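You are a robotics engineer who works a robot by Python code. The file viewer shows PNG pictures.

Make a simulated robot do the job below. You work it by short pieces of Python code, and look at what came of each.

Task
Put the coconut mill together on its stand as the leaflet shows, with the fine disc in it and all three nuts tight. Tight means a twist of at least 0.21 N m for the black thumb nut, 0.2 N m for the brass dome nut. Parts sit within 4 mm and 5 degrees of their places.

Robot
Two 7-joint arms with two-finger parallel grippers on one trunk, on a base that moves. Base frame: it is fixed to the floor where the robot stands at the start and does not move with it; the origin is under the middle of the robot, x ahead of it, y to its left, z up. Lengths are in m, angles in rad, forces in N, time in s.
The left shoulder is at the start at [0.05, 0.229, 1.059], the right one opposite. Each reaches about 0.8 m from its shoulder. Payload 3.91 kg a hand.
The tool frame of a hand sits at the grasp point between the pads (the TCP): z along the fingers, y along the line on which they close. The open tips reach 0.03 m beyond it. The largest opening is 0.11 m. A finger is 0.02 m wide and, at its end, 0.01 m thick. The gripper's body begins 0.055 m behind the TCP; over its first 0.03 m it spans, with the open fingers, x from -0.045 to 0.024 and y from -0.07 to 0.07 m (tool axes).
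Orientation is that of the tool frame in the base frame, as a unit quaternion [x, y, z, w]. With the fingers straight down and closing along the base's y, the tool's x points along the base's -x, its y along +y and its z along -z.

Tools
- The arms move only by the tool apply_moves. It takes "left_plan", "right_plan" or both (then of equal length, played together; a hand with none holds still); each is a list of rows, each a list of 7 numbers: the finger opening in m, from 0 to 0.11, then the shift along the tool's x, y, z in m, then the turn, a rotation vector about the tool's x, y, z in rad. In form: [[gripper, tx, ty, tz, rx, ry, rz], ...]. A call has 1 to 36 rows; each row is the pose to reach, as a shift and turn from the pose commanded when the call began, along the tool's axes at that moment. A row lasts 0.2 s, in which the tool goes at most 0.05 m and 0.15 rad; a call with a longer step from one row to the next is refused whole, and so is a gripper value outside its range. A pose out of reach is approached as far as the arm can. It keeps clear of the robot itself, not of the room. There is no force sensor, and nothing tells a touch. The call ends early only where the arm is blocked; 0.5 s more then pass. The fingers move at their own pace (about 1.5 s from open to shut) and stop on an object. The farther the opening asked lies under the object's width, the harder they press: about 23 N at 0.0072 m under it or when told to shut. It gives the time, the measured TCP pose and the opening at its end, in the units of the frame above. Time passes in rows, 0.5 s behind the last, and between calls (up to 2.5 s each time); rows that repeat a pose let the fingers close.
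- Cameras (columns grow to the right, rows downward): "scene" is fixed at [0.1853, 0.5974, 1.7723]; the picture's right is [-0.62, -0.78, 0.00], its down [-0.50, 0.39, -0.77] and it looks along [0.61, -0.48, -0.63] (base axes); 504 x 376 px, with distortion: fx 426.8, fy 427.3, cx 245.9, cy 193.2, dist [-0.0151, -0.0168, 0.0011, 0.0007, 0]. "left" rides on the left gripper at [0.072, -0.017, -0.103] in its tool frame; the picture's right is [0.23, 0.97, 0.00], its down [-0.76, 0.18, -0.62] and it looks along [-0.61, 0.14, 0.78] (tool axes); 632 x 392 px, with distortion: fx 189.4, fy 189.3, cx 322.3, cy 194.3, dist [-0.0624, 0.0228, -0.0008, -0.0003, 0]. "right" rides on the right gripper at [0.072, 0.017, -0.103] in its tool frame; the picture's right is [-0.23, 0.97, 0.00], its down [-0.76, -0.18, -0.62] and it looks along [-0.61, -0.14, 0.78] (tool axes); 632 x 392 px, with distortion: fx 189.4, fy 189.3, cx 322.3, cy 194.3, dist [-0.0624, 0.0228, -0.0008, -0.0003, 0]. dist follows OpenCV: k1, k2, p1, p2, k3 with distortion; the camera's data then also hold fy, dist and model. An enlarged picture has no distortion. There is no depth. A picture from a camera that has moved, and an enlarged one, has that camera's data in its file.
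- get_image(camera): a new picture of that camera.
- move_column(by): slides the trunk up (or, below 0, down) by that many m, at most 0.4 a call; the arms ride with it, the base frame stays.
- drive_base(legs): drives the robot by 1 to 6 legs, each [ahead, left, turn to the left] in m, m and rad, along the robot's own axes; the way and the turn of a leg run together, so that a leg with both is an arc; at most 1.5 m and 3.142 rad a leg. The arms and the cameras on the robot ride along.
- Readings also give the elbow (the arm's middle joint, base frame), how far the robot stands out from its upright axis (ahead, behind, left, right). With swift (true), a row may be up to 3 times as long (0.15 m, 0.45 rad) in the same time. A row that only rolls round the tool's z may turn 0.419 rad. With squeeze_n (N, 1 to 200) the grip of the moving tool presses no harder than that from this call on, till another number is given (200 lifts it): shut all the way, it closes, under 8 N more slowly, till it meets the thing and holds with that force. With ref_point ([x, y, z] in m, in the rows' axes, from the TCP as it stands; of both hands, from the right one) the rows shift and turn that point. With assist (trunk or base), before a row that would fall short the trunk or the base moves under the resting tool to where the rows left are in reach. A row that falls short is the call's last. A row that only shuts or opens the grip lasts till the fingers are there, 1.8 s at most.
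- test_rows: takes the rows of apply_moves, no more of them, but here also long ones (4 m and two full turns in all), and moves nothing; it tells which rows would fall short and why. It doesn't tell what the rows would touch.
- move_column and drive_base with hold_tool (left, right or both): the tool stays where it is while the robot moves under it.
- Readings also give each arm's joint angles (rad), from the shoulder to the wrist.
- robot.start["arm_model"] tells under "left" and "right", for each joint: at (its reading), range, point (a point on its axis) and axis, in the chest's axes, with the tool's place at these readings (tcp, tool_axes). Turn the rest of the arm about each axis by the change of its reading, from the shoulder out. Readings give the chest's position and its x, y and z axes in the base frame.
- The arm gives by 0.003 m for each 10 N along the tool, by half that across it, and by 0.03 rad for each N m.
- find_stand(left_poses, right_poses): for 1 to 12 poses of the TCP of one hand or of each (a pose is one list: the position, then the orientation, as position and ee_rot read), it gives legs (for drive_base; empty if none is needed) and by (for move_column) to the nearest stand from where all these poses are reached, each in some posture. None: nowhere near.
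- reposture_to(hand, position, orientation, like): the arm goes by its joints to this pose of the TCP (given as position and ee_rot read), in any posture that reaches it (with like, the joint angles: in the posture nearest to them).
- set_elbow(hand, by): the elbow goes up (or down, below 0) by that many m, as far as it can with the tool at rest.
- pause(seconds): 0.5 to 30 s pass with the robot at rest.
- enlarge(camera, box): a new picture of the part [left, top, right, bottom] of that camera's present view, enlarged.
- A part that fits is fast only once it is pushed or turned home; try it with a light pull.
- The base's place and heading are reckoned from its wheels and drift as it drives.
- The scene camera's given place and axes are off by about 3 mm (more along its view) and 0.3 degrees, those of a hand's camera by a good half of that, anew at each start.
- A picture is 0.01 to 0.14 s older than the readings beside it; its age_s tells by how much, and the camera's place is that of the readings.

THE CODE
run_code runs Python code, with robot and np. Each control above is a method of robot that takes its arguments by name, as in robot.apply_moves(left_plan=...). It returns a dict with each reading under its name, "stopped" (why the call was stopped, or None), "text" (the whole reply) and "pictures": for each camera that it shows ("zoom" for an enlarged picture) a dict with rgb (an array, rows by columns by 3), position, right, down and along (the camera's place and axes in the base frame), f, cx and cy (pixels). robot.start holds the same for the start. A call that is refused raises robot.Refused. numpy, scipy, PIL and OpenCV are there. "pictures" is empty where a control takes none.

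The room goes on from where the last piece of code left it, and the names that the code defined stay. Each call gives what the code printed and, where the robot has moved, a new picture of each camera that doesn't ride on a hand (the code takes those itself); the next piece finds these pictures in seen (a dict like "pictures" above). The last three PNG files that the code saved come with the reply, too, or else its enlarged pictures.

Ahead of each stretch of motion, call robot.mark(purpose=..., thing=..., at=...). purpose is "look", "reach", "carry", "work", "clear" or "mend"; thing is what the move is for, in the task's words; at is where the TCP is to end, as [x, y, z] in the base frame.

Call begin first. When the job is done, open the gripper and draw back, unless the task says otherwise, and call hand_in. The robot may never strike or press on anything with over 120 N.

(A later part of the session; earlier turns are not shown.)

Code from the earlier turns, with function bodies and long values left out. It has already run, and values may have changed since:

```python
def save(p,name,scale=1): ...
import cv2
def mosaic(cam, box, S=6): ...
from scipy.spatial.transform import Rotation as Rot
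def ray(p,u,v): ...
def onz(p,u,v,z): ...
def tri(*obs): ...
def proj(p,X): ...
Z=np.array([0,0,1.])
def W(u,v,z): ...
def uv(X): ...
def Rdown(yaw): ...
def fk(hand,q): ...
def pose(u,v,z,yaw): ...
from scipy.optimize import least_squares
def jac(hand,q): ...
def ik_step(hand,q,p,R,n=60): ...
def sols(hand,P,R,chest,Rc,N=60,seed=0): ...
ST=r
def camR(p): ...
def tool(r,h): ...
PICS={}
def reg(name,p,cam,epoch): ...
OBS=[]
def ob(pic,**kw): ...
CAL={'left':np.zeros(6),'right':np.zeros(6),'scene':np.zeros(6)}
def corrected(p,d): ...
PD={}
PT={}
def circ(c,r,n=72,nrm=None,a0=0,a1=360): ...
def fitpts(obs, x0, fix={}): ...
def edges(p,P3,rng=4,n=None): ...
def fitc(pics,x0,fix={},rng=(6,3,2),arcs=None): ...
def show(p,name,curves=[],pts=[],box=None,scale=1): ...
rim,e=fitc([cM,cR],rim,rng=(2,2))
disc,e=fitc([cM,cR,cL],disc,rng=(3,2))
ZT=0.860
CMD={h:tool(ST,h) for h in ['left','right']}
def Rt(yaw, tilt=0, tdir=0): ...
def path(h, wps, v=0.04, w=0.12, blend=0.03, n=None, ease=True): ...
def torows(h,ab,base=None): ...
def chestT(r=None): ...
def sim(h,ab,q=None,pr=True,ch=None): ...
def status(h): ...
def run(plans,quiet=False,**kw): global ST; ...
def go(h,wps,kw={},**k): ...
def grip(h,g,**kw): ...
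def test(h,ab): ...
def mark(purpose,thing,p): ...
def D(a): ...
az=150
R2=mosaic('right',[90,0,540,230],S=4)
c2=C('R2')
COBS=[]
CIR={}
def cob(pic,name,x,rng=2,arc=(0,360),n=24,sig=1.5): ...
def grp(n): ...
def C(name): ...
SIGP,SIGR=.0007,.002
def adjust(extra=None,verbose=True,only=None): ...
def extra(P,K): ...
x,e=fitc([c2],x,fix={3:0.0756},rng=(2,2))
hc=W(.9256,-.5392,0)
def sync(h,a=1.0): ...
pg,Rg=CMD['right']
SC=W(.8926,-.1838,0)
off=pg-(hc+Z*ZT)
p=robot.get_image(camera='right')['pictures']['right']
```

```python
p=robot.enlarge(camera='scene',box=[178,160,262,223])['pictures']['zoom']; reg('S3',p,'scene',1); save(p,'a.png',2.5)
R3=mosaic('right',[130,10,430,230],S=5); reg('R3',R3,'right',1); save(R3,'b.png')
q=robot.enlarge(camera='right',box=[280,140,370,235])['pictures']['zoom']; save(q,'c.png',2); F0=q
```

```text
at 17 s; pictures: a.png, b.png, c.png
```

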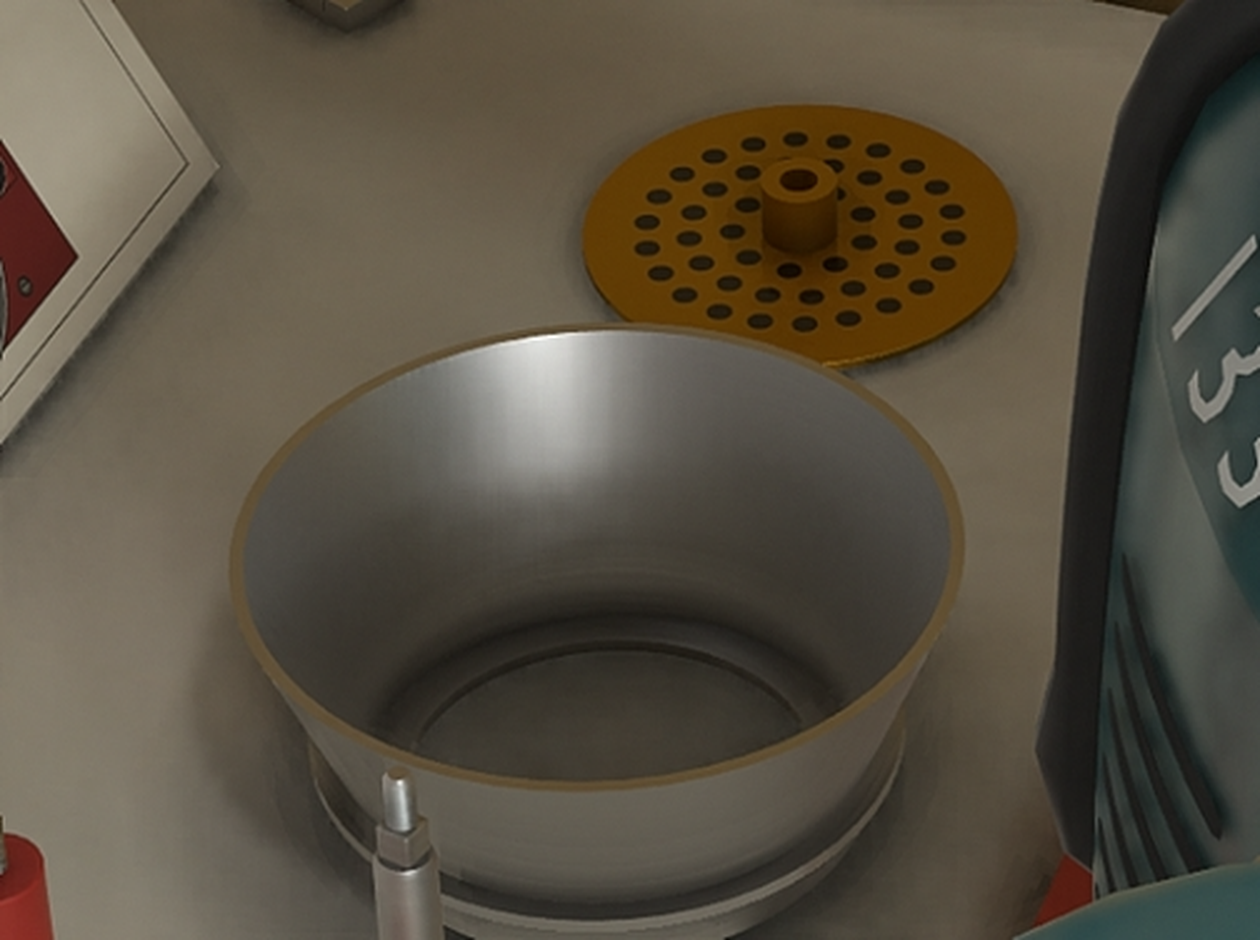

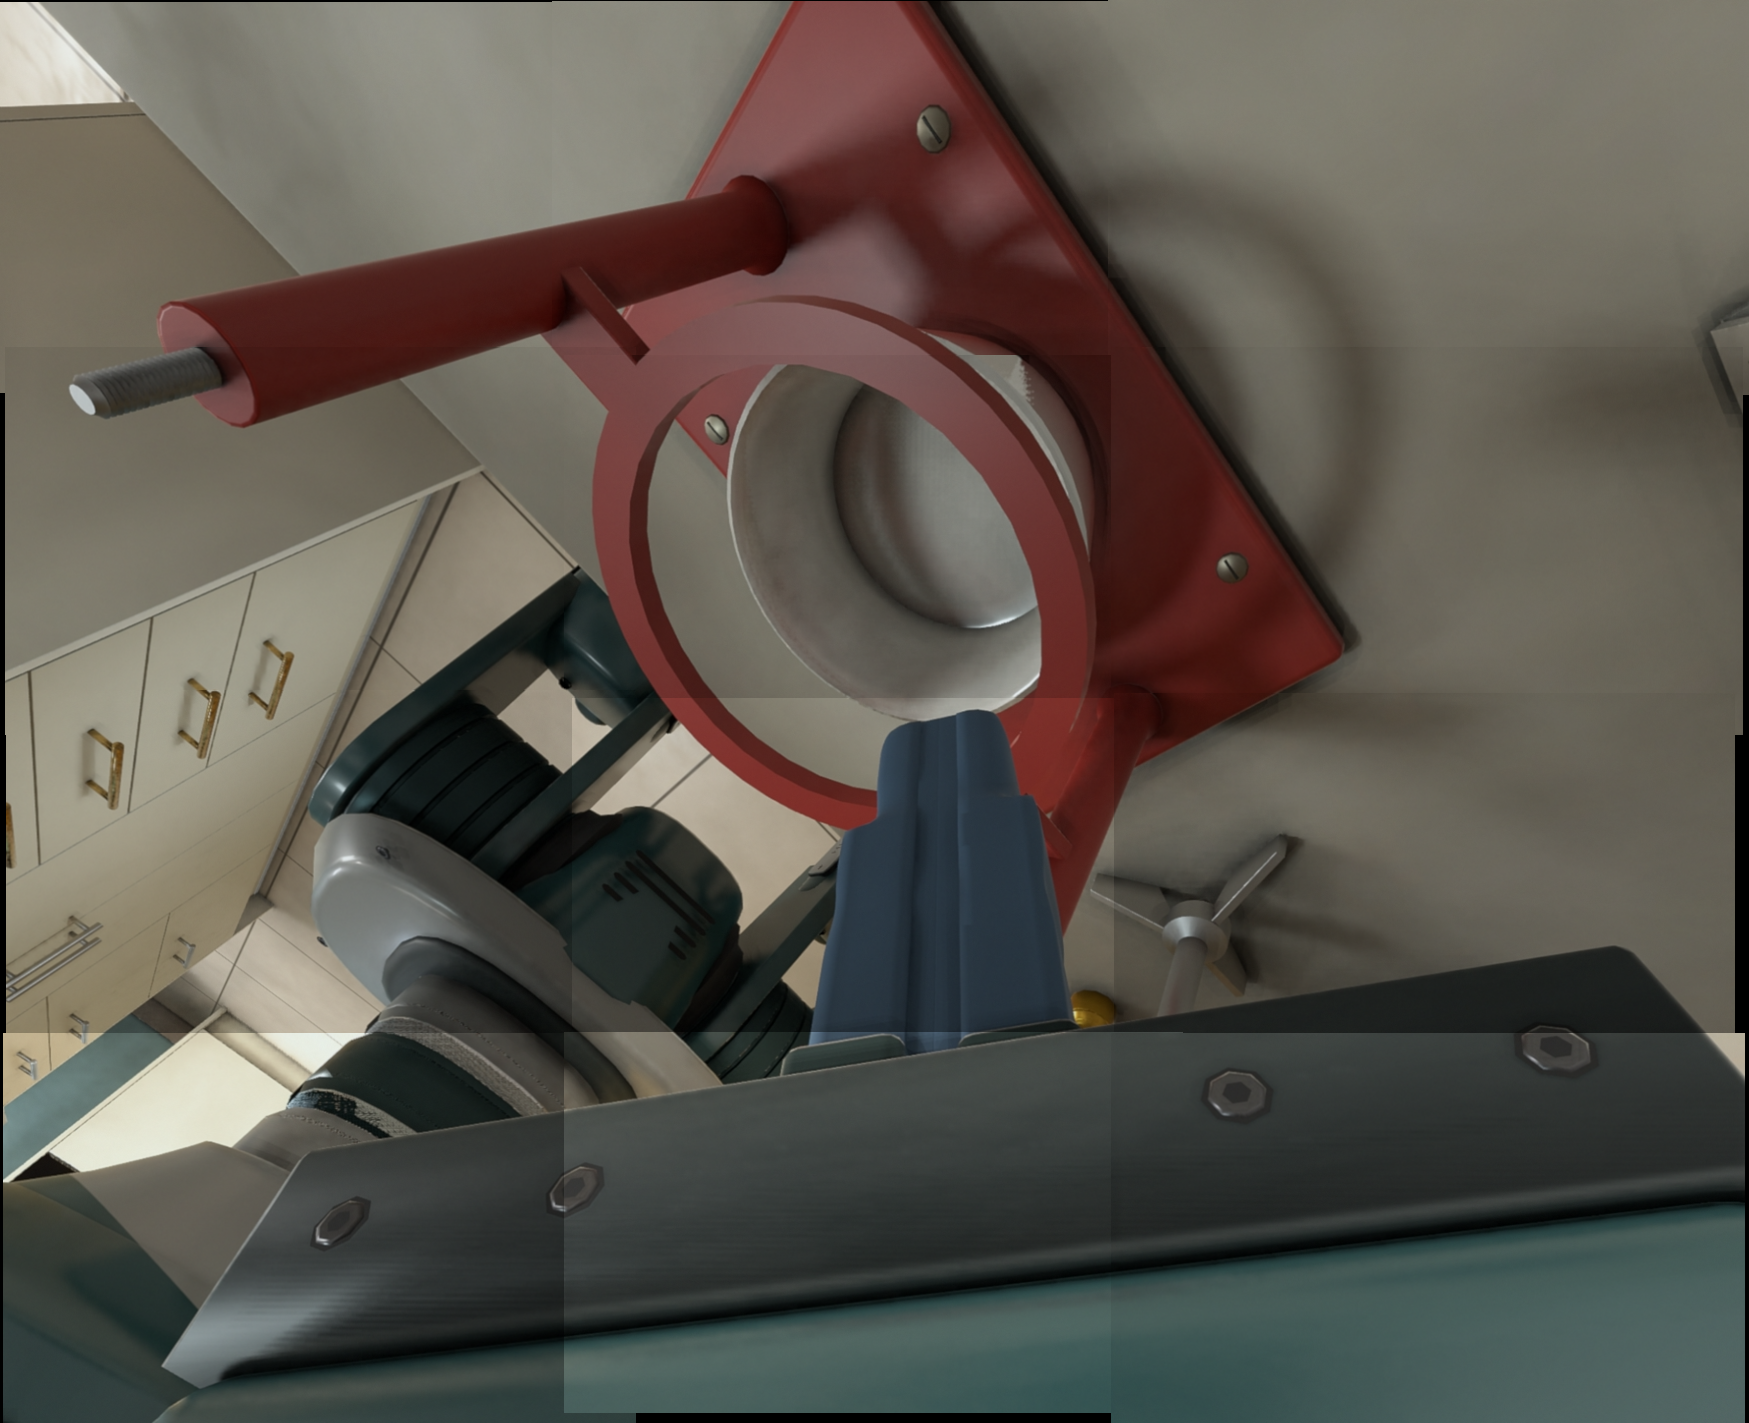

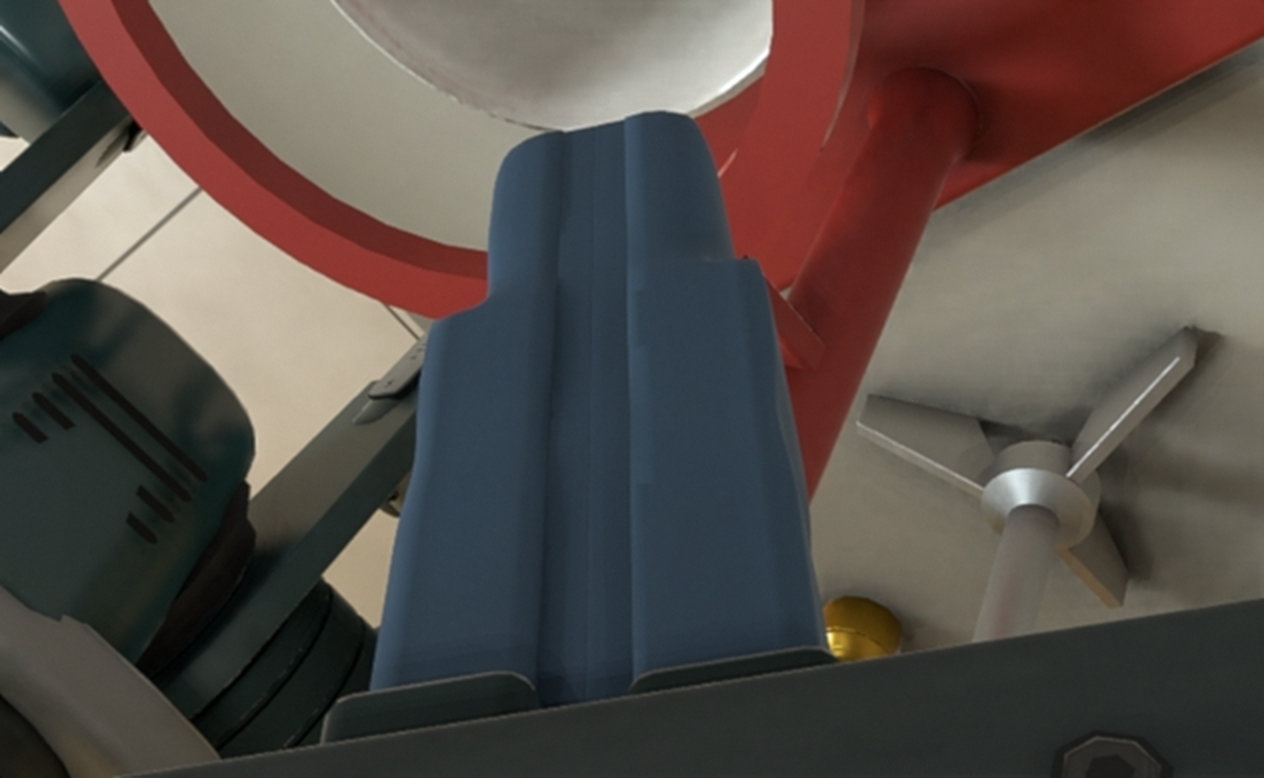

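```python
ob('R3',studL=(82,400),sFL=(933,129),sFR=(1232,568),sNL=(716,429),bl1=(1283,845,2),bl3=(1093,892,2))
OBS[:]=[o for o in OBS if not(o[0]=='M0' and o[1]=='bl1')]
ob('S3',coarse=(799/2.5,180/2.5,.8),rtip=(396/2.5,773/2.5,.8))
adjust(extra)
c3=C('R3')
ringi,e=fitpts([(c3,[(630,520),(640,600),(700,700),(800,790),(1042,620),(1020,510),(930,410),(820,365),(700,385)])],[.893,-.183,.97,.056],fix={0:uv(PT['studL']+PT['studR'])[0]/2}); print(ringi,e)
ringi,e=fitc([c3],ringi,fix={0:ringi[0]},rng=(3,2)); print('ringi',ringi,e)
ringo,e=fitc([c3],[*ringi[:3],.0675],fix={2:ringi[2]},rng=(4,2)); print('ringo',ringo,e)
s3=C('S3'); rz=CIR['rim'][2]
x,e=fitpts([(s3,np.array([(230,565),(965,545),(620,323),(580,791)])/2.5)],CIR['rim'],fix={2:rz}); x,e=fitc([s3],x,fix={2:rz},rng=(2,1.5)); print('rim now',x,e); rim2=x
x,e=fitpts([(s3,np.array([(243,565),(951,545),(620,332),(580,781)])/2.5)],CIR['rim'],fix={2:rz}); print('rim inner',x,e)
x,e=fitpts([(s3,np.array([(311,775),(905,755),(580,922),(400,868),(800,872)])/2.5)],[*rim2[:2],.872,.062],fix={0:rim2[0],1:rim2[1]}); print('flange',x,e)
show(c3,'a.png',[circ(W(*x[:3]),x[3]) for x in (ringi,ringo)],box=[500,250,1200,900],scale=1.5)
```

```text
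rms 0.58 cost 28.9
  big ('R1', 'sNL', 1801, 39, 1.2) [-0.8284  2.0512]
  big ('R3', 'bl1', 1283, 845, 2) [0.2585 2.886 ]
left [-0.1  0.7  0.4  0.   0.   0.2]
right [-0.3 -1.8 -1.5 -1.  -0.7  0.3]
scene [ 4.8  6.3 -1.9  1.9 -4.4 -4.7]
 pd L1 [-0.   0.2  0.1  0.   0.   0.2]
 pd R1 [-0.3 -0.1 -0.5 -0.6 -0.  -0.9]
 pd R2 [ 0.1 -0.8 -0.1  1.1  0.2  0.7]
 pd R3 [ 0.1  0.4  0.2 -1.5 -0.9  0.5]
bh1 [ 0.7809 -0.6885  0.868 ]
bh2 [ 0.7764 -0.5949  0.868 ]
bh3 [ 0.7716 -0.5009  0.868 ]
bl1 [ 0.9084 -0.3548  0.8709]
bl2 [ 0.8533 -0.4151  0.8713]
bl3 [ 0.8284 -0.3393  0.8706]
coarse [ 0.9198 -0.7152  0.8769]
crh [ 1.0604 -0.7709  0.868 ]
fine [ 1.0895 -0.0934  0.8769]
footL [ 1.2641 -0.2782  0.8536]
lfBL [ 1.0666 -0.2697  0.8635]
lfBR [ 1.058  -0.6884  0.8645]
lfTL [ 1.2225 -0.2775  1.1196]
rtip [ 0.8633 -0.3698  0.9971]
sFL [ 0.9493 -0.1127  0.8727]
sFR [ 0.9502 -0.2525  0.8732]
sNL [ 0.8347 -0.1126  0.8727]
sNR [ 0.8364 -0.2535  0.8727]
studL [ 0.8925 -0.0892  1.0652]
studR [ 0.8934 -0.277   1.0652]
tcorner [ 0.727  -0.8352  0.8565]
disc [ 1.0897 -0.0928  0.8621  0.0515]
rim [ 0.9258 -0.5389  0.9259  0.076 ]
[ 0.893  -0.1845  0.9675  0.0585] 0.421139932939546
ringi [ 0.893  -0.1829  0.9685  0.0568] 0.06590182460749008
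ringo [ 0.893  -0.1828  0.9685  0.0677] 0.08096021118180613
rim now [ 0.8891 -0.5207  0.9259  0.0759] 0.11377682133464212
rim inner [ 0.8887 -0.5203  0.9259  0.0728] 0.27287830075457126
flange [ 0.8891 -0.5207  0.8792  0.0639] 0.7198092154741681
at 17 s; pictures: a.png
```

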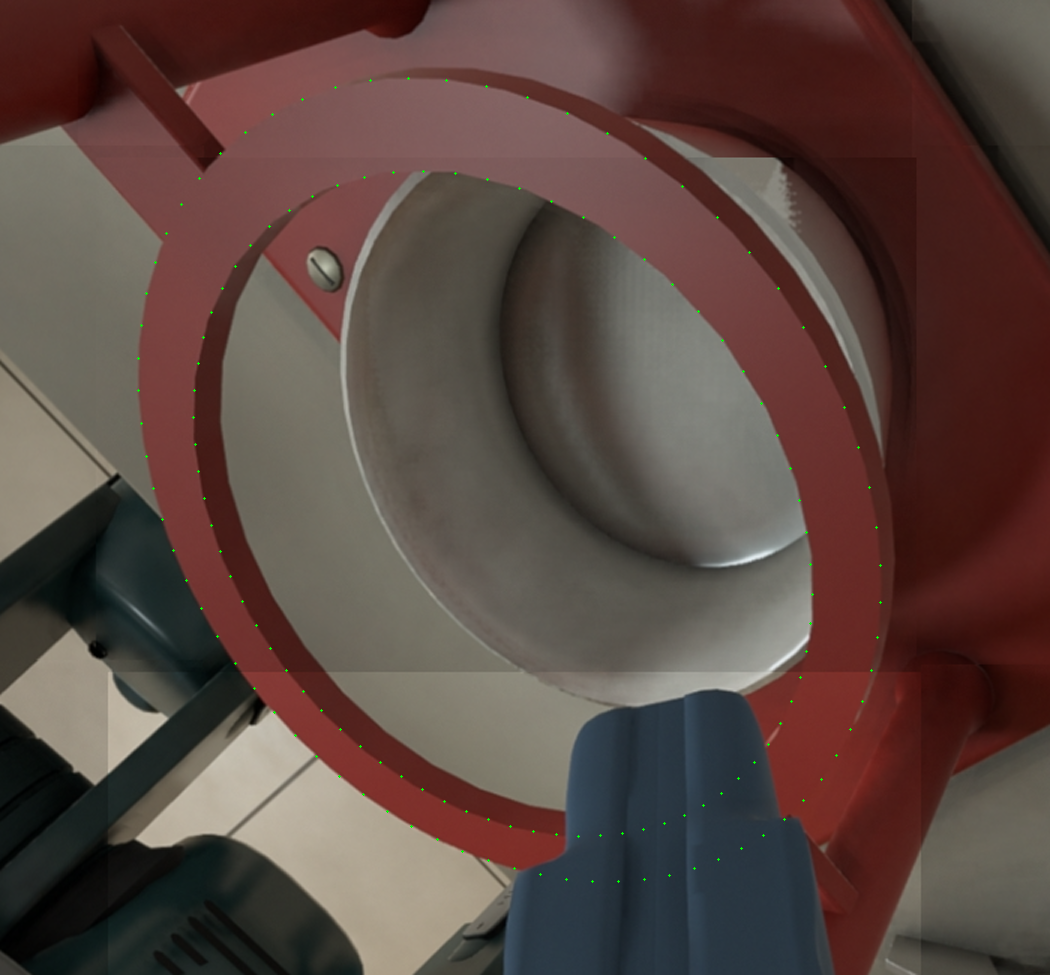

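```python
ZT=0.859
sync('right',0.5)
hc=W(*rim2[:2],0); Rg=Rt(-30); pg=hc+Z*0.8955
p0=CMD['right'][0]
ab=path('right',[(p0+Z*0.075,),(hc+Z*1.07,Rg,0.06),(hc+Z*0.95,Rg,0.066),(pg,Rg,0.066,0.025)],w=0.14)
print(len(ab),test('right',ab)); o=sim('right',ab)
print(min(uv(a[0])[2] for a in ab if -0.31<uv(a[0])[1]<-0.245))
mark('mend','hopper',pg)
run({'right':ab})
p=robot.get_image(camera='right')['pictures']['right']; save(p,'right.png',2)
R4=mosaic('right',[200,60,430,230],S=4); reg('R4',R4,'right',1); save(R4,'b.png')
```

```text
21 every row is in reach
0 [ 1.88  0.2  -1.98  1.42 -0.8   1.29 -0.04] el [ 0.873 -0.509  1.327] wr [ 1.018 -0.256  1.253] err 0.0000
4 [ 1.99  0.36 -1.92  1.57 -0.85  1.42 -0.29] el [ 0.853 -0.557  1.354] wr [ 1.    -0.299  1.306] err 0.0000
8 [ 2.    0.65 -1.95  1.87 -1.08  1.44 -0.77] el [ 0.816 -0.64   1.341] wr [ 0.959 -0.381  1.289] err 0.0000
12 [ 2.02  1.02 -2.    2.11 -1.34  1.46 -1.35] el [ 0.745 -0.722  1.311] wr [ 0.911 -0.475  1.27 ] err 0.0000
16 [ 1.86  1.17 -2.13  2.16 -1.65  1.26 -1.64] el [ 0.714 -0.747  1.268] wr [ 0.889 -0.521  1.175] err 0.0000
20 [ 1.65  1.07 -2.22  2.05 -1.82  1.04 -1.58] el [ 0.743 -0.733  1.241] wr [ 0.889 -0.521  1.086] err 0.0000
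1.1202817122769393
right t 21.9 tcp [ 0.8895 -0.5229  0.8962] err mm [ 0.4 -2.3  0.7] mrad [ 3.  1. -2.] grip 0.0654 
   q [1.597, 1.1, -2.155, 2.049, -1.84, 1.072, -1.59] elbow [ 0.737 -0.736  1.234] chest [ 0.525 -0.241  1.241] stopped None
at 22 s; pictures: scene, right.png, b.png
```

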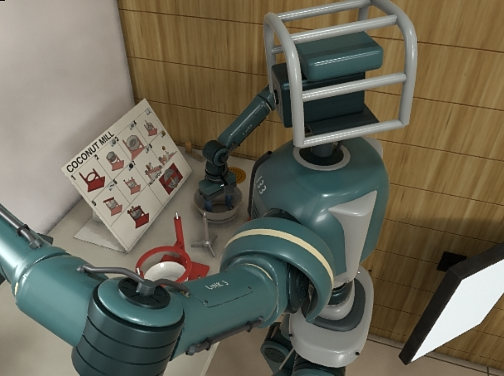

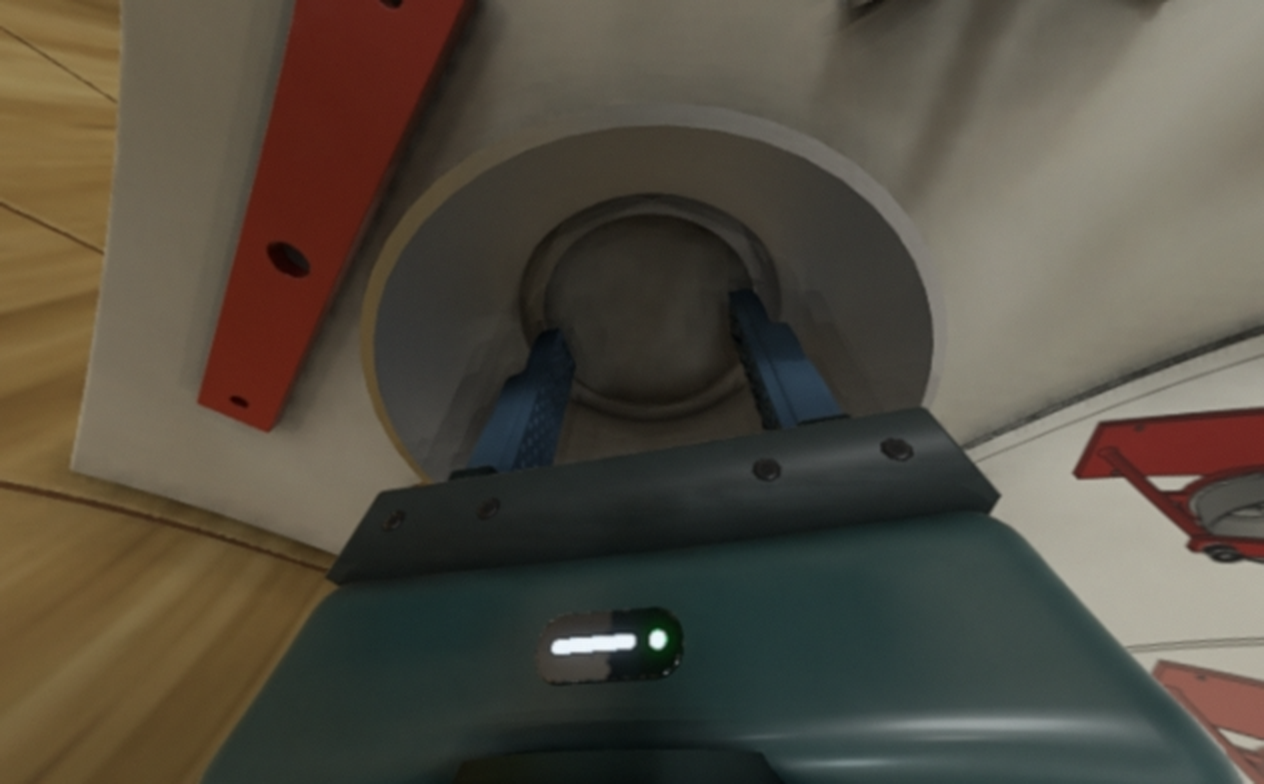

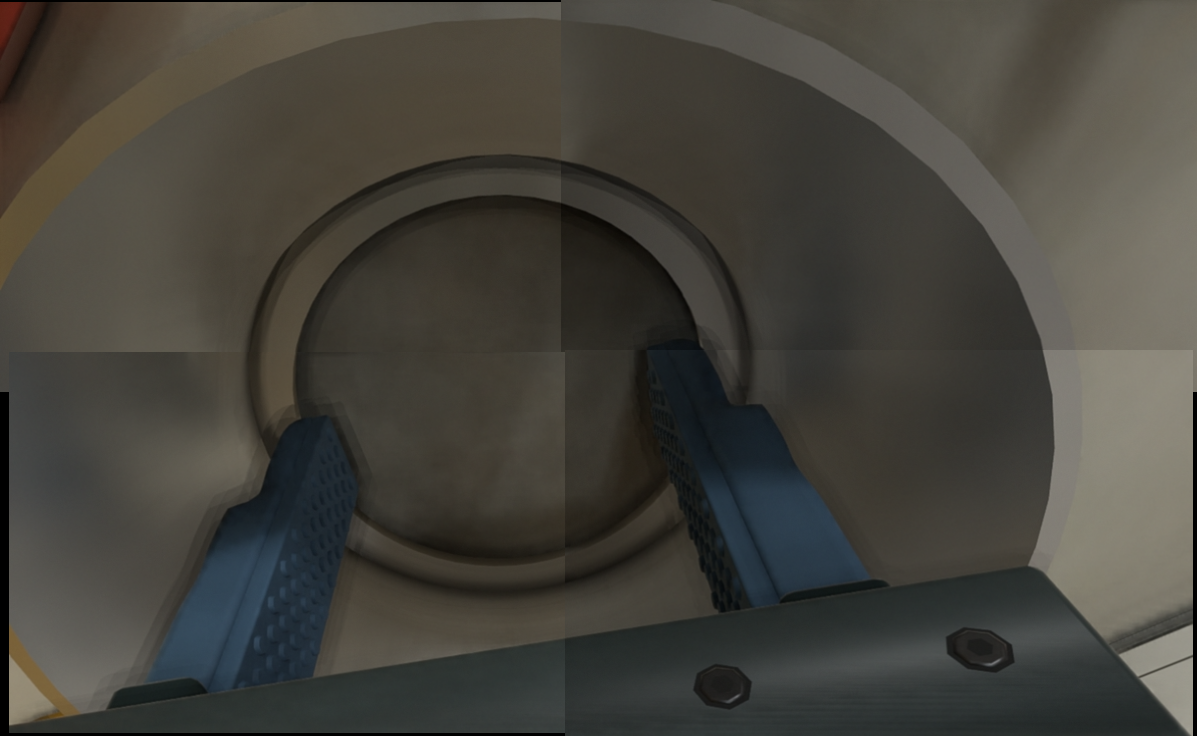

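```python
c4=C('R4')
ri,e=fitpts([(c4,[(1055,445),(1040,345),(985,228),(875,122),(720,47),(530,18),(345,38),(170,115),(0,290),(1030,565)])],[.889,-.52,.926,.073],fix={2:.9259}); print('rim inner',ri,e)
ho,e=fitpts([(c4,[(294,385),(330,275),(400,218),(500,195),(600,214),(670,275),(697,335),(360,508),(430,548),(510,560),(600,540),(668,486)])],[.889,-.52,.862,.045],fix={0:ri[0],1:ri[1]}); print('hole',ho,e)
cb,e=fitpts([(c4,[(247,370),(275,255),(380,178),(500,154),(620,172),(715,245),(752,360),(500,597),(400,580),(640,562)])],[.889,-.52,.865,.053],fix={0:ri[0],1:ri[1]}); print('cone bottom',cb,e)
t,R=tool(ST,'right'); 
def intool(p,u,v,axis,val,T=None):
    t,R=T or tool(ST,'right'); o,d=ray(p,u,v); o=R.T@(o-t); d=R.T@d; return o+d*(val-o[axis])/d[axis]
for n,(u,v) in dict(tipin=(648,350),tipout=(698,342),step0=(730,404),step1=(765,405),k=(800,475),base=(868,580),ltipin=(332,418),ltipout=(298,420),lstep=(228,512)).items(): print(n,intool(c4,u,v,0,0.01))
```

```text
rim inner [ 0.8887 -0.5199  0.9259  0.0717] 0.05850742418583854
hole [ 0.8887 -0.5199  0.862   0.0431] 0.31153100531923494
cone bottom [ 0.8887 -0.5199  0.8669  0.0515] 0.5394818462757106
tipin [0.01   0.0341 0.031 ]
tipout [0.01   0.0436 0.03  ]
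step0 [0.01   0.0434 0.0052]
step1 [0.01   0.0484 0.0028]
k [ 0.01    0.0475 -0.0174]
base [ 0.01    0.048  -0.0397]
ltipin [ 0.01   -0.0322  0.0303]
ltipout [ 0.01   -0.0403  0.0327]
lstep [ 0.01   -0.0471  0.002 ]
at 22 s; pictures: none, as the robot has not moved
```

```python
sync('right',0.6); p0,R0=CMD['right']
pg=W(.889,-.5205,.894)
run({'right':[(pg,R0,0.078),(pg,R0,0.11),(pg,R0,0.11),(pg,R0,0.11)]})
mark('carry','hopper',SC+Z*0.988)
go('right',[(pg+Z*0.012,)],v=0.006)
R5=mosaic('right',[170,40,480,240],S=4); reg('R5',R5,'right',1); save(R5,'b.png')
p=robot.enlarge(camera='scene',box=[178,160,262,233])['pictures']['zoom']; save(p,'a.png',2)
```

```text
right t 27.6 tcp [ 0.8886 -0.5196  0.8943] err mm [-0.4  0.9  0.3] mrad [ 0. -1. -1.] grip 0.0848 
   q [1.593, 1.093, -2.154, 2.047, -1.841, 1.07, -1.583] elbow [ 0.74  -0.737  1.233] chest [ 0.524 -0.241  1.241] stopped None
right t 28.7 tcp [ 0.8893 -0.5198  0.9048] err mm [ 0.3  0.7 -1.2] mrad [ 2. -2. -1.] grip 0.0848 
   q [1.614, 1.103, -2.142, 2.065, -1.824, 1.094, -1.588] elbow [ 0.735 -0.737  1.235] chest [ 0.525 -0.241  1.241] stopped None
at 32 s; pictures: scene, b.png, a.png
```

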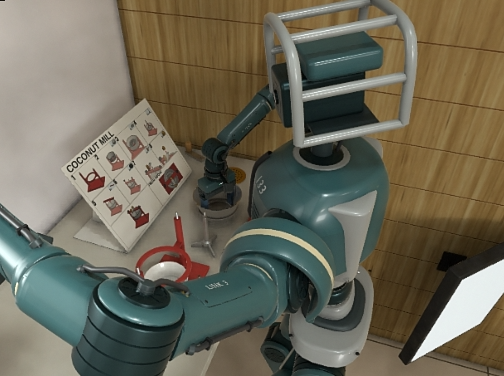

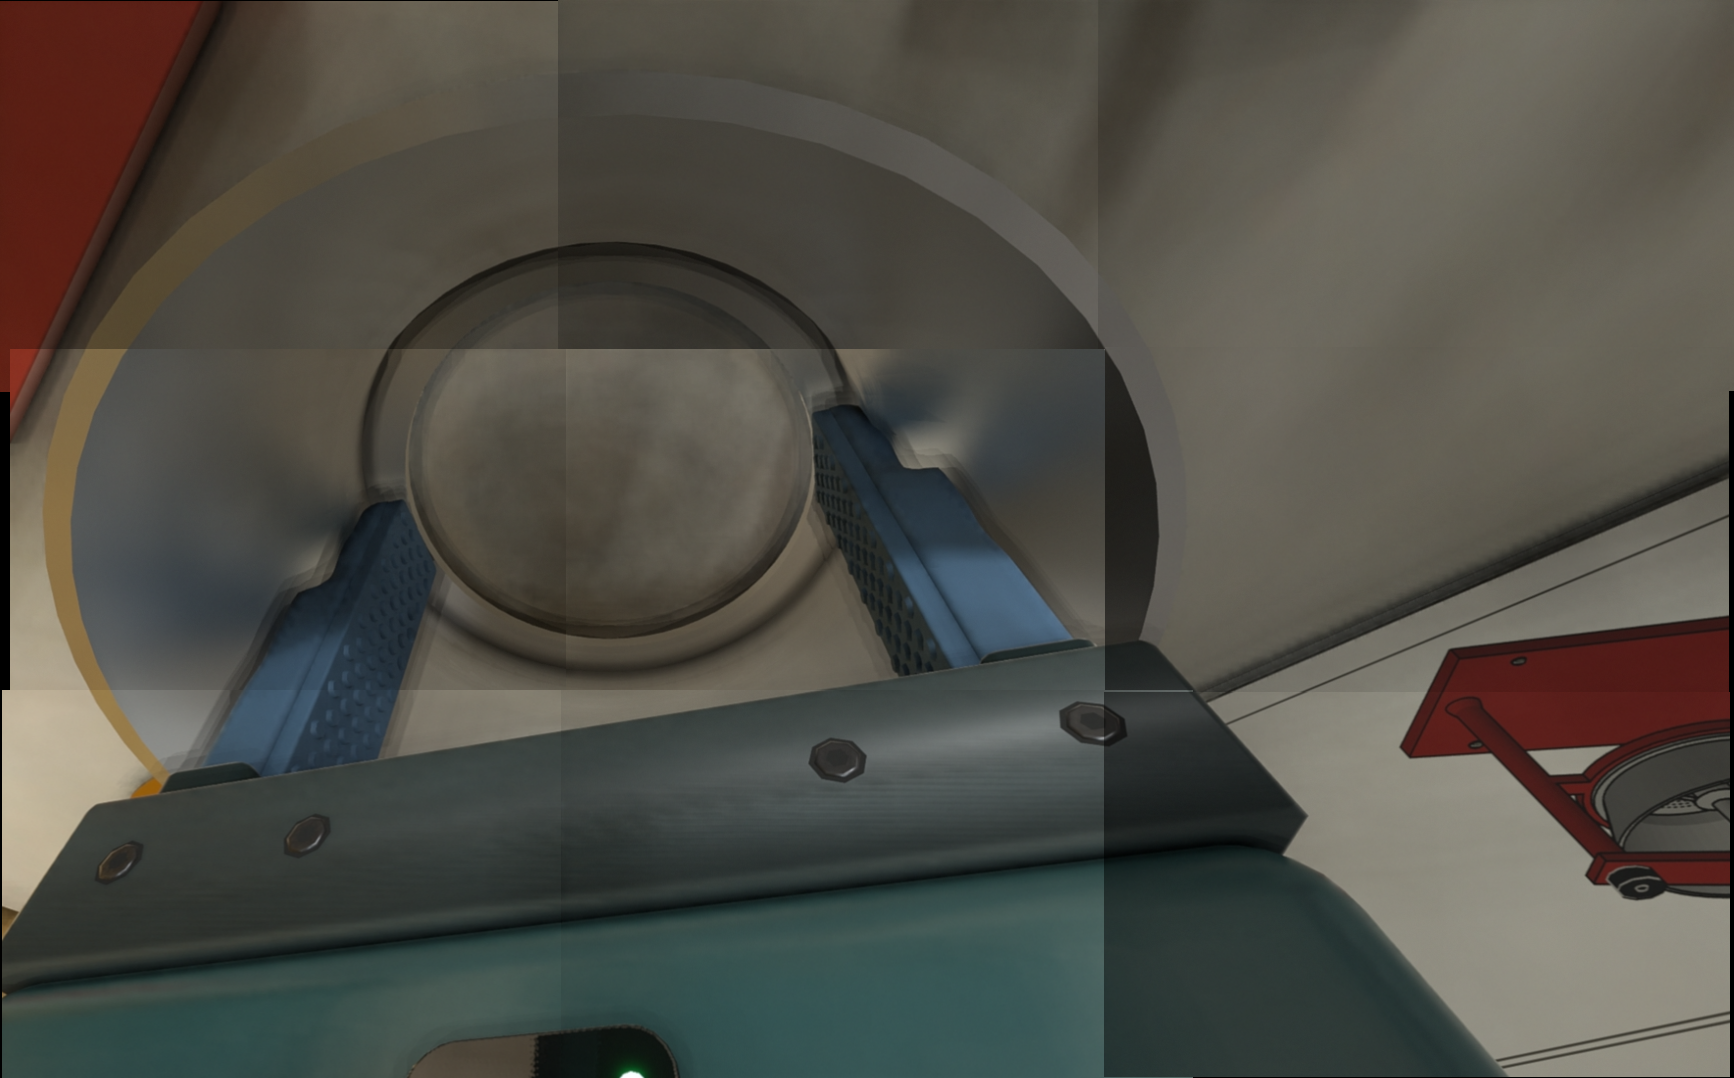

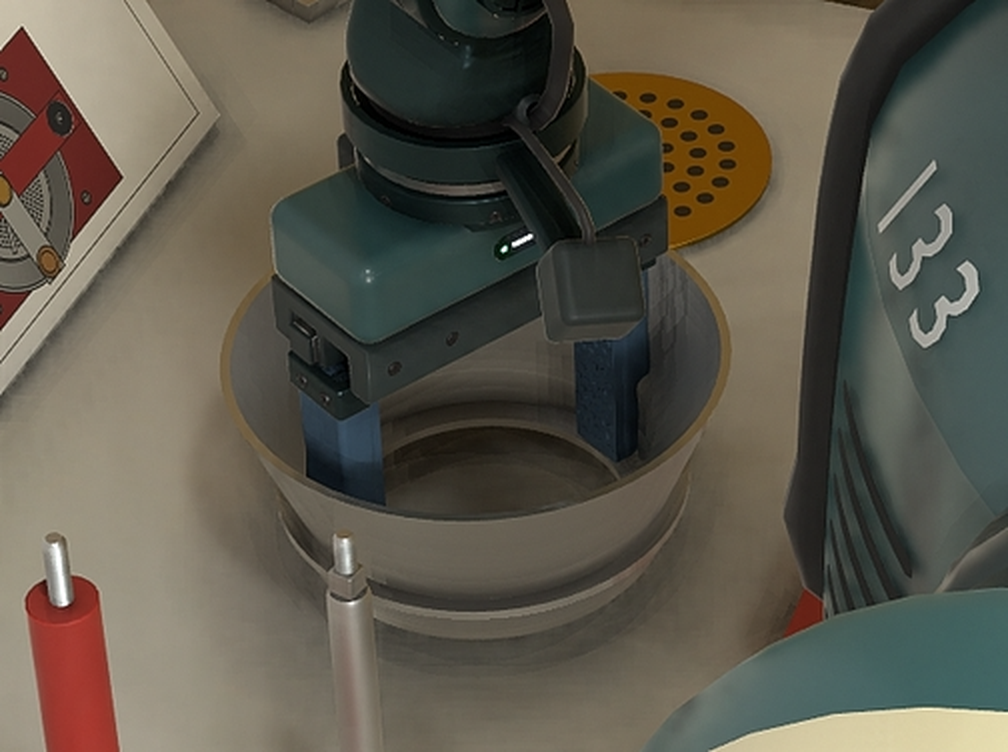

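```python
def fitstack(p,model,c0,n0=Z,rng=(6,3,2),tilt=True,n=40,sigt=0.05):
    # model: list of (r,h,(a0,a1)); coaxial circles. returns centre, axis, residual px
    x=np.r_[np.array(c0,float),n0[0]/n0[2],n0[1]/n0[2]]; x00=x.copy()
    nv=lambda x:np.array([x[3],x[4],1])/np.linalg.norm([x[3],x[4],1])
    for g in rng:
        E=[np.array(edges(p,circ(x[:3]+nv(x)*h,r,n,nv(x),*arc),g)).reshape(-1,2) for r,h,arc in model]
        def f(y):
            nn=nv(y); res=[]
            for (r,h,arc),e in zip(model,E):
                c=y[:3]+nn*h; o=np.array(p['position']); d=np.c_[(e-[p['cx'],p['cy']])/p['f'],np.ones(len(e))]@camR(p).T
                t=((c-o)@nn)/(d@nn); res.append((np.linalg.norm(o+d*t[:,None]-c,axis=1)-r)/t*p['f'])
            res.append((y[3:]-x00[3:])/(sigt if tilt else 1e-6)); return np.concatenate(res)
        s=least_squares(f,x,x_scale=1e-3,loss='soft_l1',f_scale=0.7); x=s.x
    return x[:3],nv(x),float(np.median(np.abs(s.fun))),len(s.fun)
HM=[(.0725,.067,(20,280)),(.0437,.003,(0,360))]
a=fitstack(c4,HM,W(.8887,-.52,.859),rng=(10,5,3,2)); print(uv(a[0]),uv(a[1]),a[2:])
c5=C('R5'); b=fitstack(c5,HM,W(.889,-.5198,.8705),rng=(12,6,3,2)); print(uv(b[0]),uv(b[1]),b[2:])
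def snap(cam,name,box,S=4):
    m=mosaic(cam,box,S=S); reg(name,m,cam,1); return C(name)
def zoom(cam,name,box,g=None):
    p=robot.enlarge(camera=cam,box=[float(b) for b in box])['pictures']['zoom']; reg(name,p,cam,1)
    if g: PICS[name]['grp']=g
    return C(name)
c6=snap('right','R6',[170,40,480,240]); b2=fitstack(c6,HM,b[0],b[1],rng=(6,3,2)); print(uv(b2[0]),uv(b2[1]),b2[2:])
show(c6,'a.png',[circ(b2[0]+b2[1]*h,r,72,b2[1]) for r,h,_ in HM],box=[0,0,1300,850])
print(uv(c5['position']),uv(c6['position']))
```

```text
[ 0.8893 -0.5209  0.8585] [-0.0001  0.0054  1.    ] (0.40338204819381224, 55)
[ 0.8876 -0.5174  0.8717] [ 0.0235 -0.0405  0.9989] (0.46885541716461354, 33)
[ 0.8875 -0.5173  0.8716] [ 0.0293 -0.0477  0.9984] (0.9082501733876733, 36)
[ 0.8323 -0.4654  1.0097] [ 0.8322 -0.4654  1.0095]
at 35 s; pictures: a.png
```

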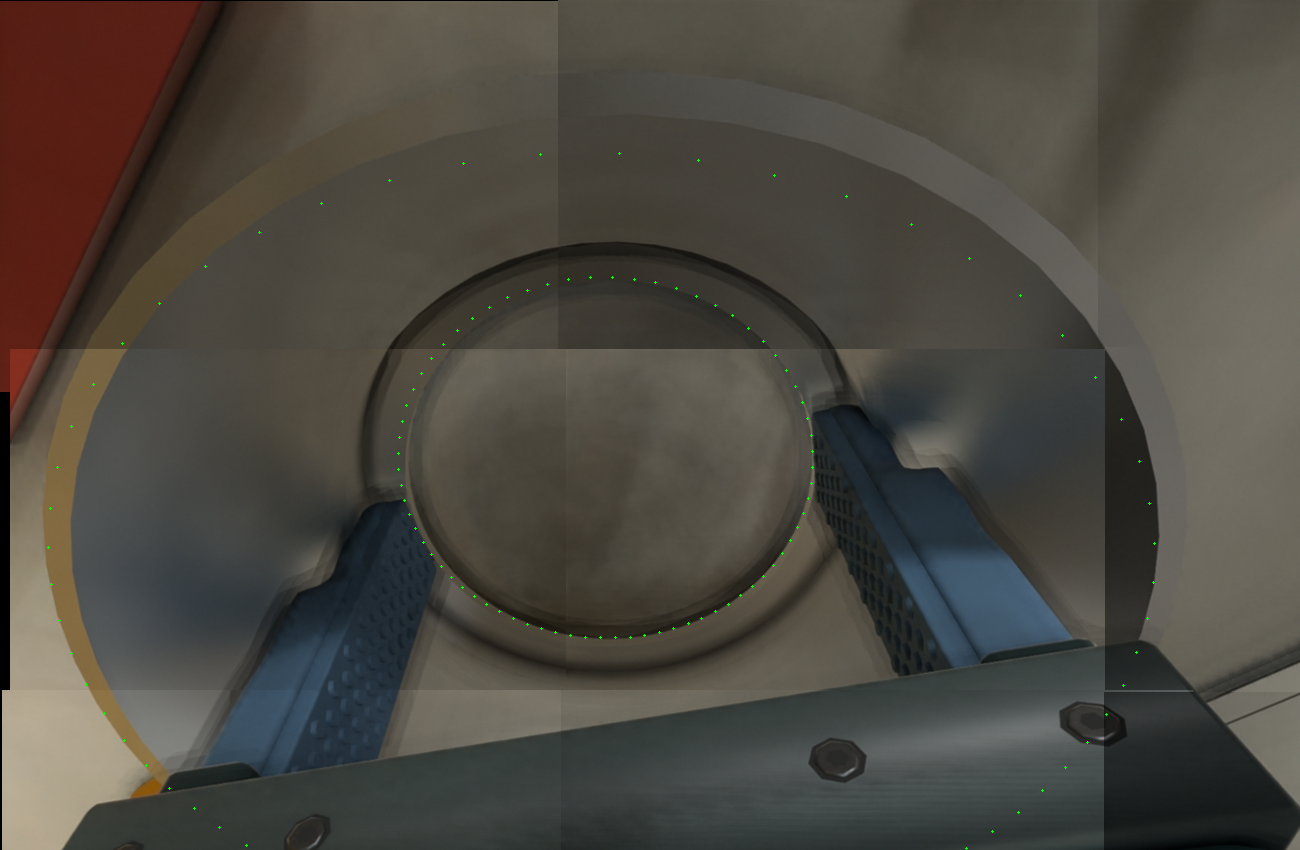

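```python
def fitman(items,c0,tilt=True,sigt=0.05,n0=Z,prior=None):
    # items: (pic,r,h,pts)
    x=np.r_[np.array(c0,float),n0[0]/n0[2],n0[1]/n0[2]]; x00=x.copy()
    nv=lambda x:np.array([x[3],x[4],1])/np.linalg.norm([x[3],x[4],1])
    def f(y):
        nn=nv(y); res=[]
        for p,r,h,e in items:
            e=np.array(e,float).reshape(-1,2); c=y[:3]+nn*h; o=np.array(p['position']); d=np.c_[(e-[p['cx'],p['cy']])/p['f'],np.ones(len(e))]@camR(p).T
            t=((c-o)@nn)/(d@nn); res.append((np.linalg.norm(o+d*t[:,None]-c,axis=1)-r)/t*p['f'])
        res.append((y[3:]-x00[3:])/(sigt if tilt else 1e-6))
        if prior: res.append(np.atleast_1d(prior(y)))
        return np.concatenate(res)
    s=least_squares(f,x,x_scale=1e-3,loss='soft_l1',f_scale=1.0); return s.x[:3],nv(s.x),float(np.median(np.abs(s.fun)))
b=fitman([(c6,.0725,.067,[(72,525),(95,412),(150,312),(235,228),(335,168),(450,133),(620,115),(820,142),(910,175),(980,218),(1040,267),(1143,425),(1159,535),(1143,640),(105,682),(168,778)]),
          (c6,.0437,.003,[(408,460),(610,281),(813,455),(610,638),(445,575),(785,550),(470,330),(750,325)])],W(.889,-.5198,.8705))
print(uv(b[0]),uv(b[1]),b[2])
def mosaic(cam,box,S=6):
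    l,t,r_,b=box; Wd_={'scene':(504,376)}.get(cam,(632,392)); bw,bh=Wd_[0]/S,Wd_[1]/S; tiles=[]
    nx=max(1,int(np.ceil((r_-l-bw)/(bw*0.85)))+1); ny=max(1,int(np.ceil((b-t-bh)/(bh*0.85)))+1)
    for y in (np.linspace(t,b-bh,ny) if ny>1 else [(t+b-bh)/2]):
        for x in (np.linspace(l,r_-bw,nx) if nx>1 else [(l+r_-bw)/2]):
            x0=float(np.clip(x,0,Wd_[0]-bw)); y0=float(np.clip(y,0,Wd_[1]-bh))
            tiles.append(robot.enlarge(camera=cam,box=[x0,y0,x0+bw,y0+bh])['pictures']['zoom'])
    f=float(np.median([p['f'] for p in tiles])); xs=[];ys=[]
    for p in tiles:
        h,w=p['rgb'].shape[:2]; s=f/p['f']; xs+=[-p['cx']*s,(w-p['cx'])*s]; ys+=[-p['cy']*s,(h-p['cy'])*s]
    x0,y0=min(xs),min(ys); Wd,Hd=int(max(xs)-x0),int(max(ys)-y0); acc=np.zeros((Hd,Wd,3)); ws=np.zeros((Hd,Wd))
    for p in tiles:
        h,w=p['rgb'].shape[:2]; s=f/p['f']; M=np.array([[s,0,-p['cx']*s-x0],[0,s,-p['cy']*s-y0]])
        wt=np.minimum.outer(np.minimum(np.arange(h),np.arange(h)[::-1]),np.minimum(np.arange(w),np.arange(w)[::-1])).clip(0,60).astype(np.float32)
        im=cv2.warpAffine(np.asarray(p['rgb']).astype(np.float32),M,(Wd,Hd),flags=cv2.INTER_CUBIC,borderMode=cv2.BORDER_REPLICATE); m=cv2.warpAffine(wt,M,(Wd,Hd))
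        acc+=im*m[...,None]; ws+=m
    q={k:tiles[0][k] for k in ['position','right','down','along']}
    q.update(f=f,cx=-x0,cy=-y0,rgb=(acc/np.maximum(ws,1e-6)[...,None]).clip(0,255).astype(np.uint8)); return q
p0,R0=CMD['right']; off=p0-b[0]; print('off',uv(off)); Hcam=(camR(c6).T@(b[0]-c6['position']),camR(c6).T@b[1])
SC=W(.893,-.183,0)
go('right',[(p0+Z*0.14,),(W(.889,-.47,1.09)+off,),(SC+Z*1.09+off,),(SC+Z*0.985+off,None,None,0.025)],v=0.03,blend=0.035)
c7=snap('right','R7',[90,0,560,240]); save(c7,'b.png')
```

```text
[ 0.8895 -0.5176  0.87  ] [-0.002   0.0028  1.    ] 1.5092542935884325
off [-0.0005 -0.0029  0.036 ]
right t 42.5 tcp [ 0.891  -0.1844  1.0194] err mm [-1.5  1.4 -1.6] mrad [ 1.  0. -1.] grip 0.0848 
   q [1.819, 0.072, -1.909, 1.738, -1.367, 1.22, -1.018] elbow [ 0.882 -0.469  1.311] chest [ 0.525 -0.241  1.239] stopped None
at 45 s; pictures: scene, b.png
```

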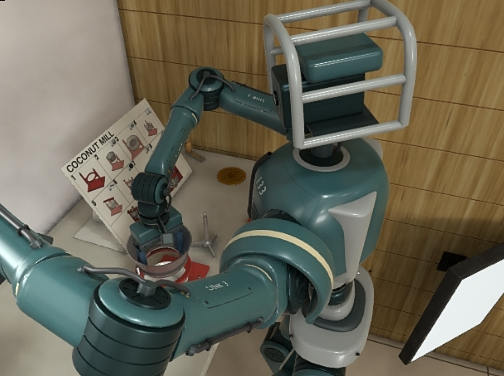

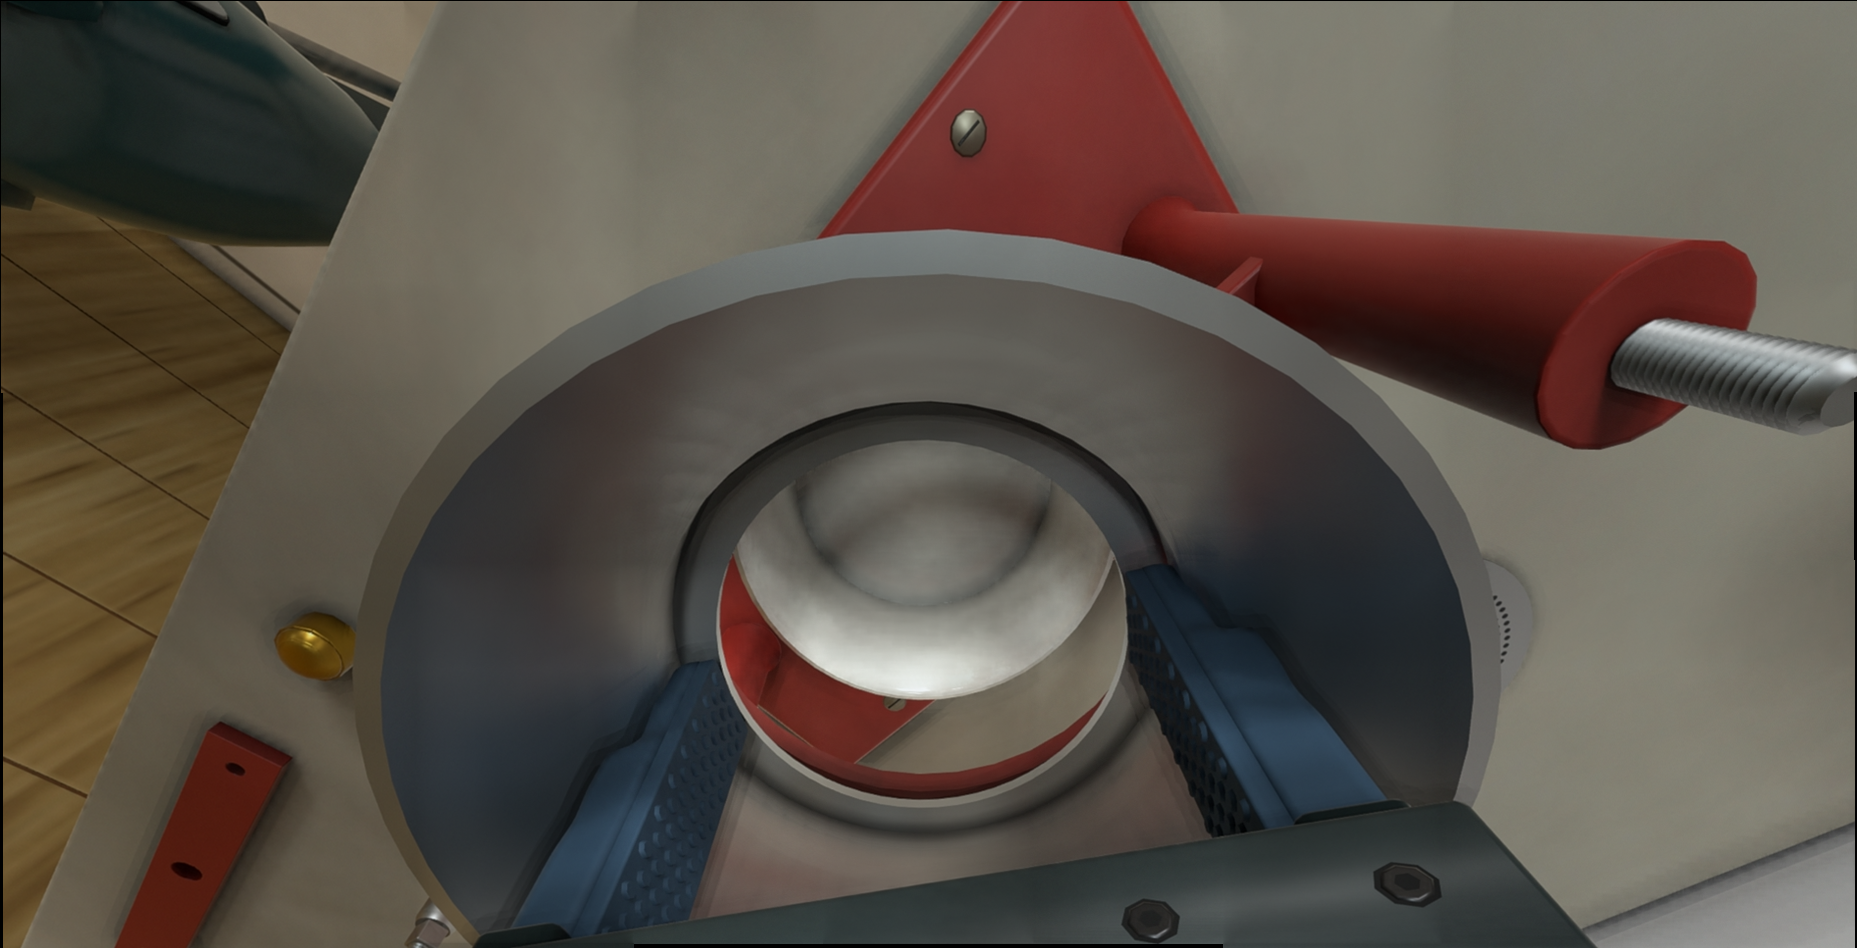

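```python
z=zoom('right','R7z',[490,70,620,150],'R7'); save(z,'a.png',2)
ob('R7',sNL=(968,133),sFR=(896,701,2),bh3=(235,769),bh2=(186,871),rtip=(430,909,2))
print(proj(z,PT['studL'])*2)
p=robot.enlarge(camera='scene',box=[120,215,204,290])['pictures']['zoom']; save(p,'c.png',2); reg('S7',p,'scene',1)
```

```text
[[754.9369 297.8406]]
at 47 s; pictures: a.png, c.png
```

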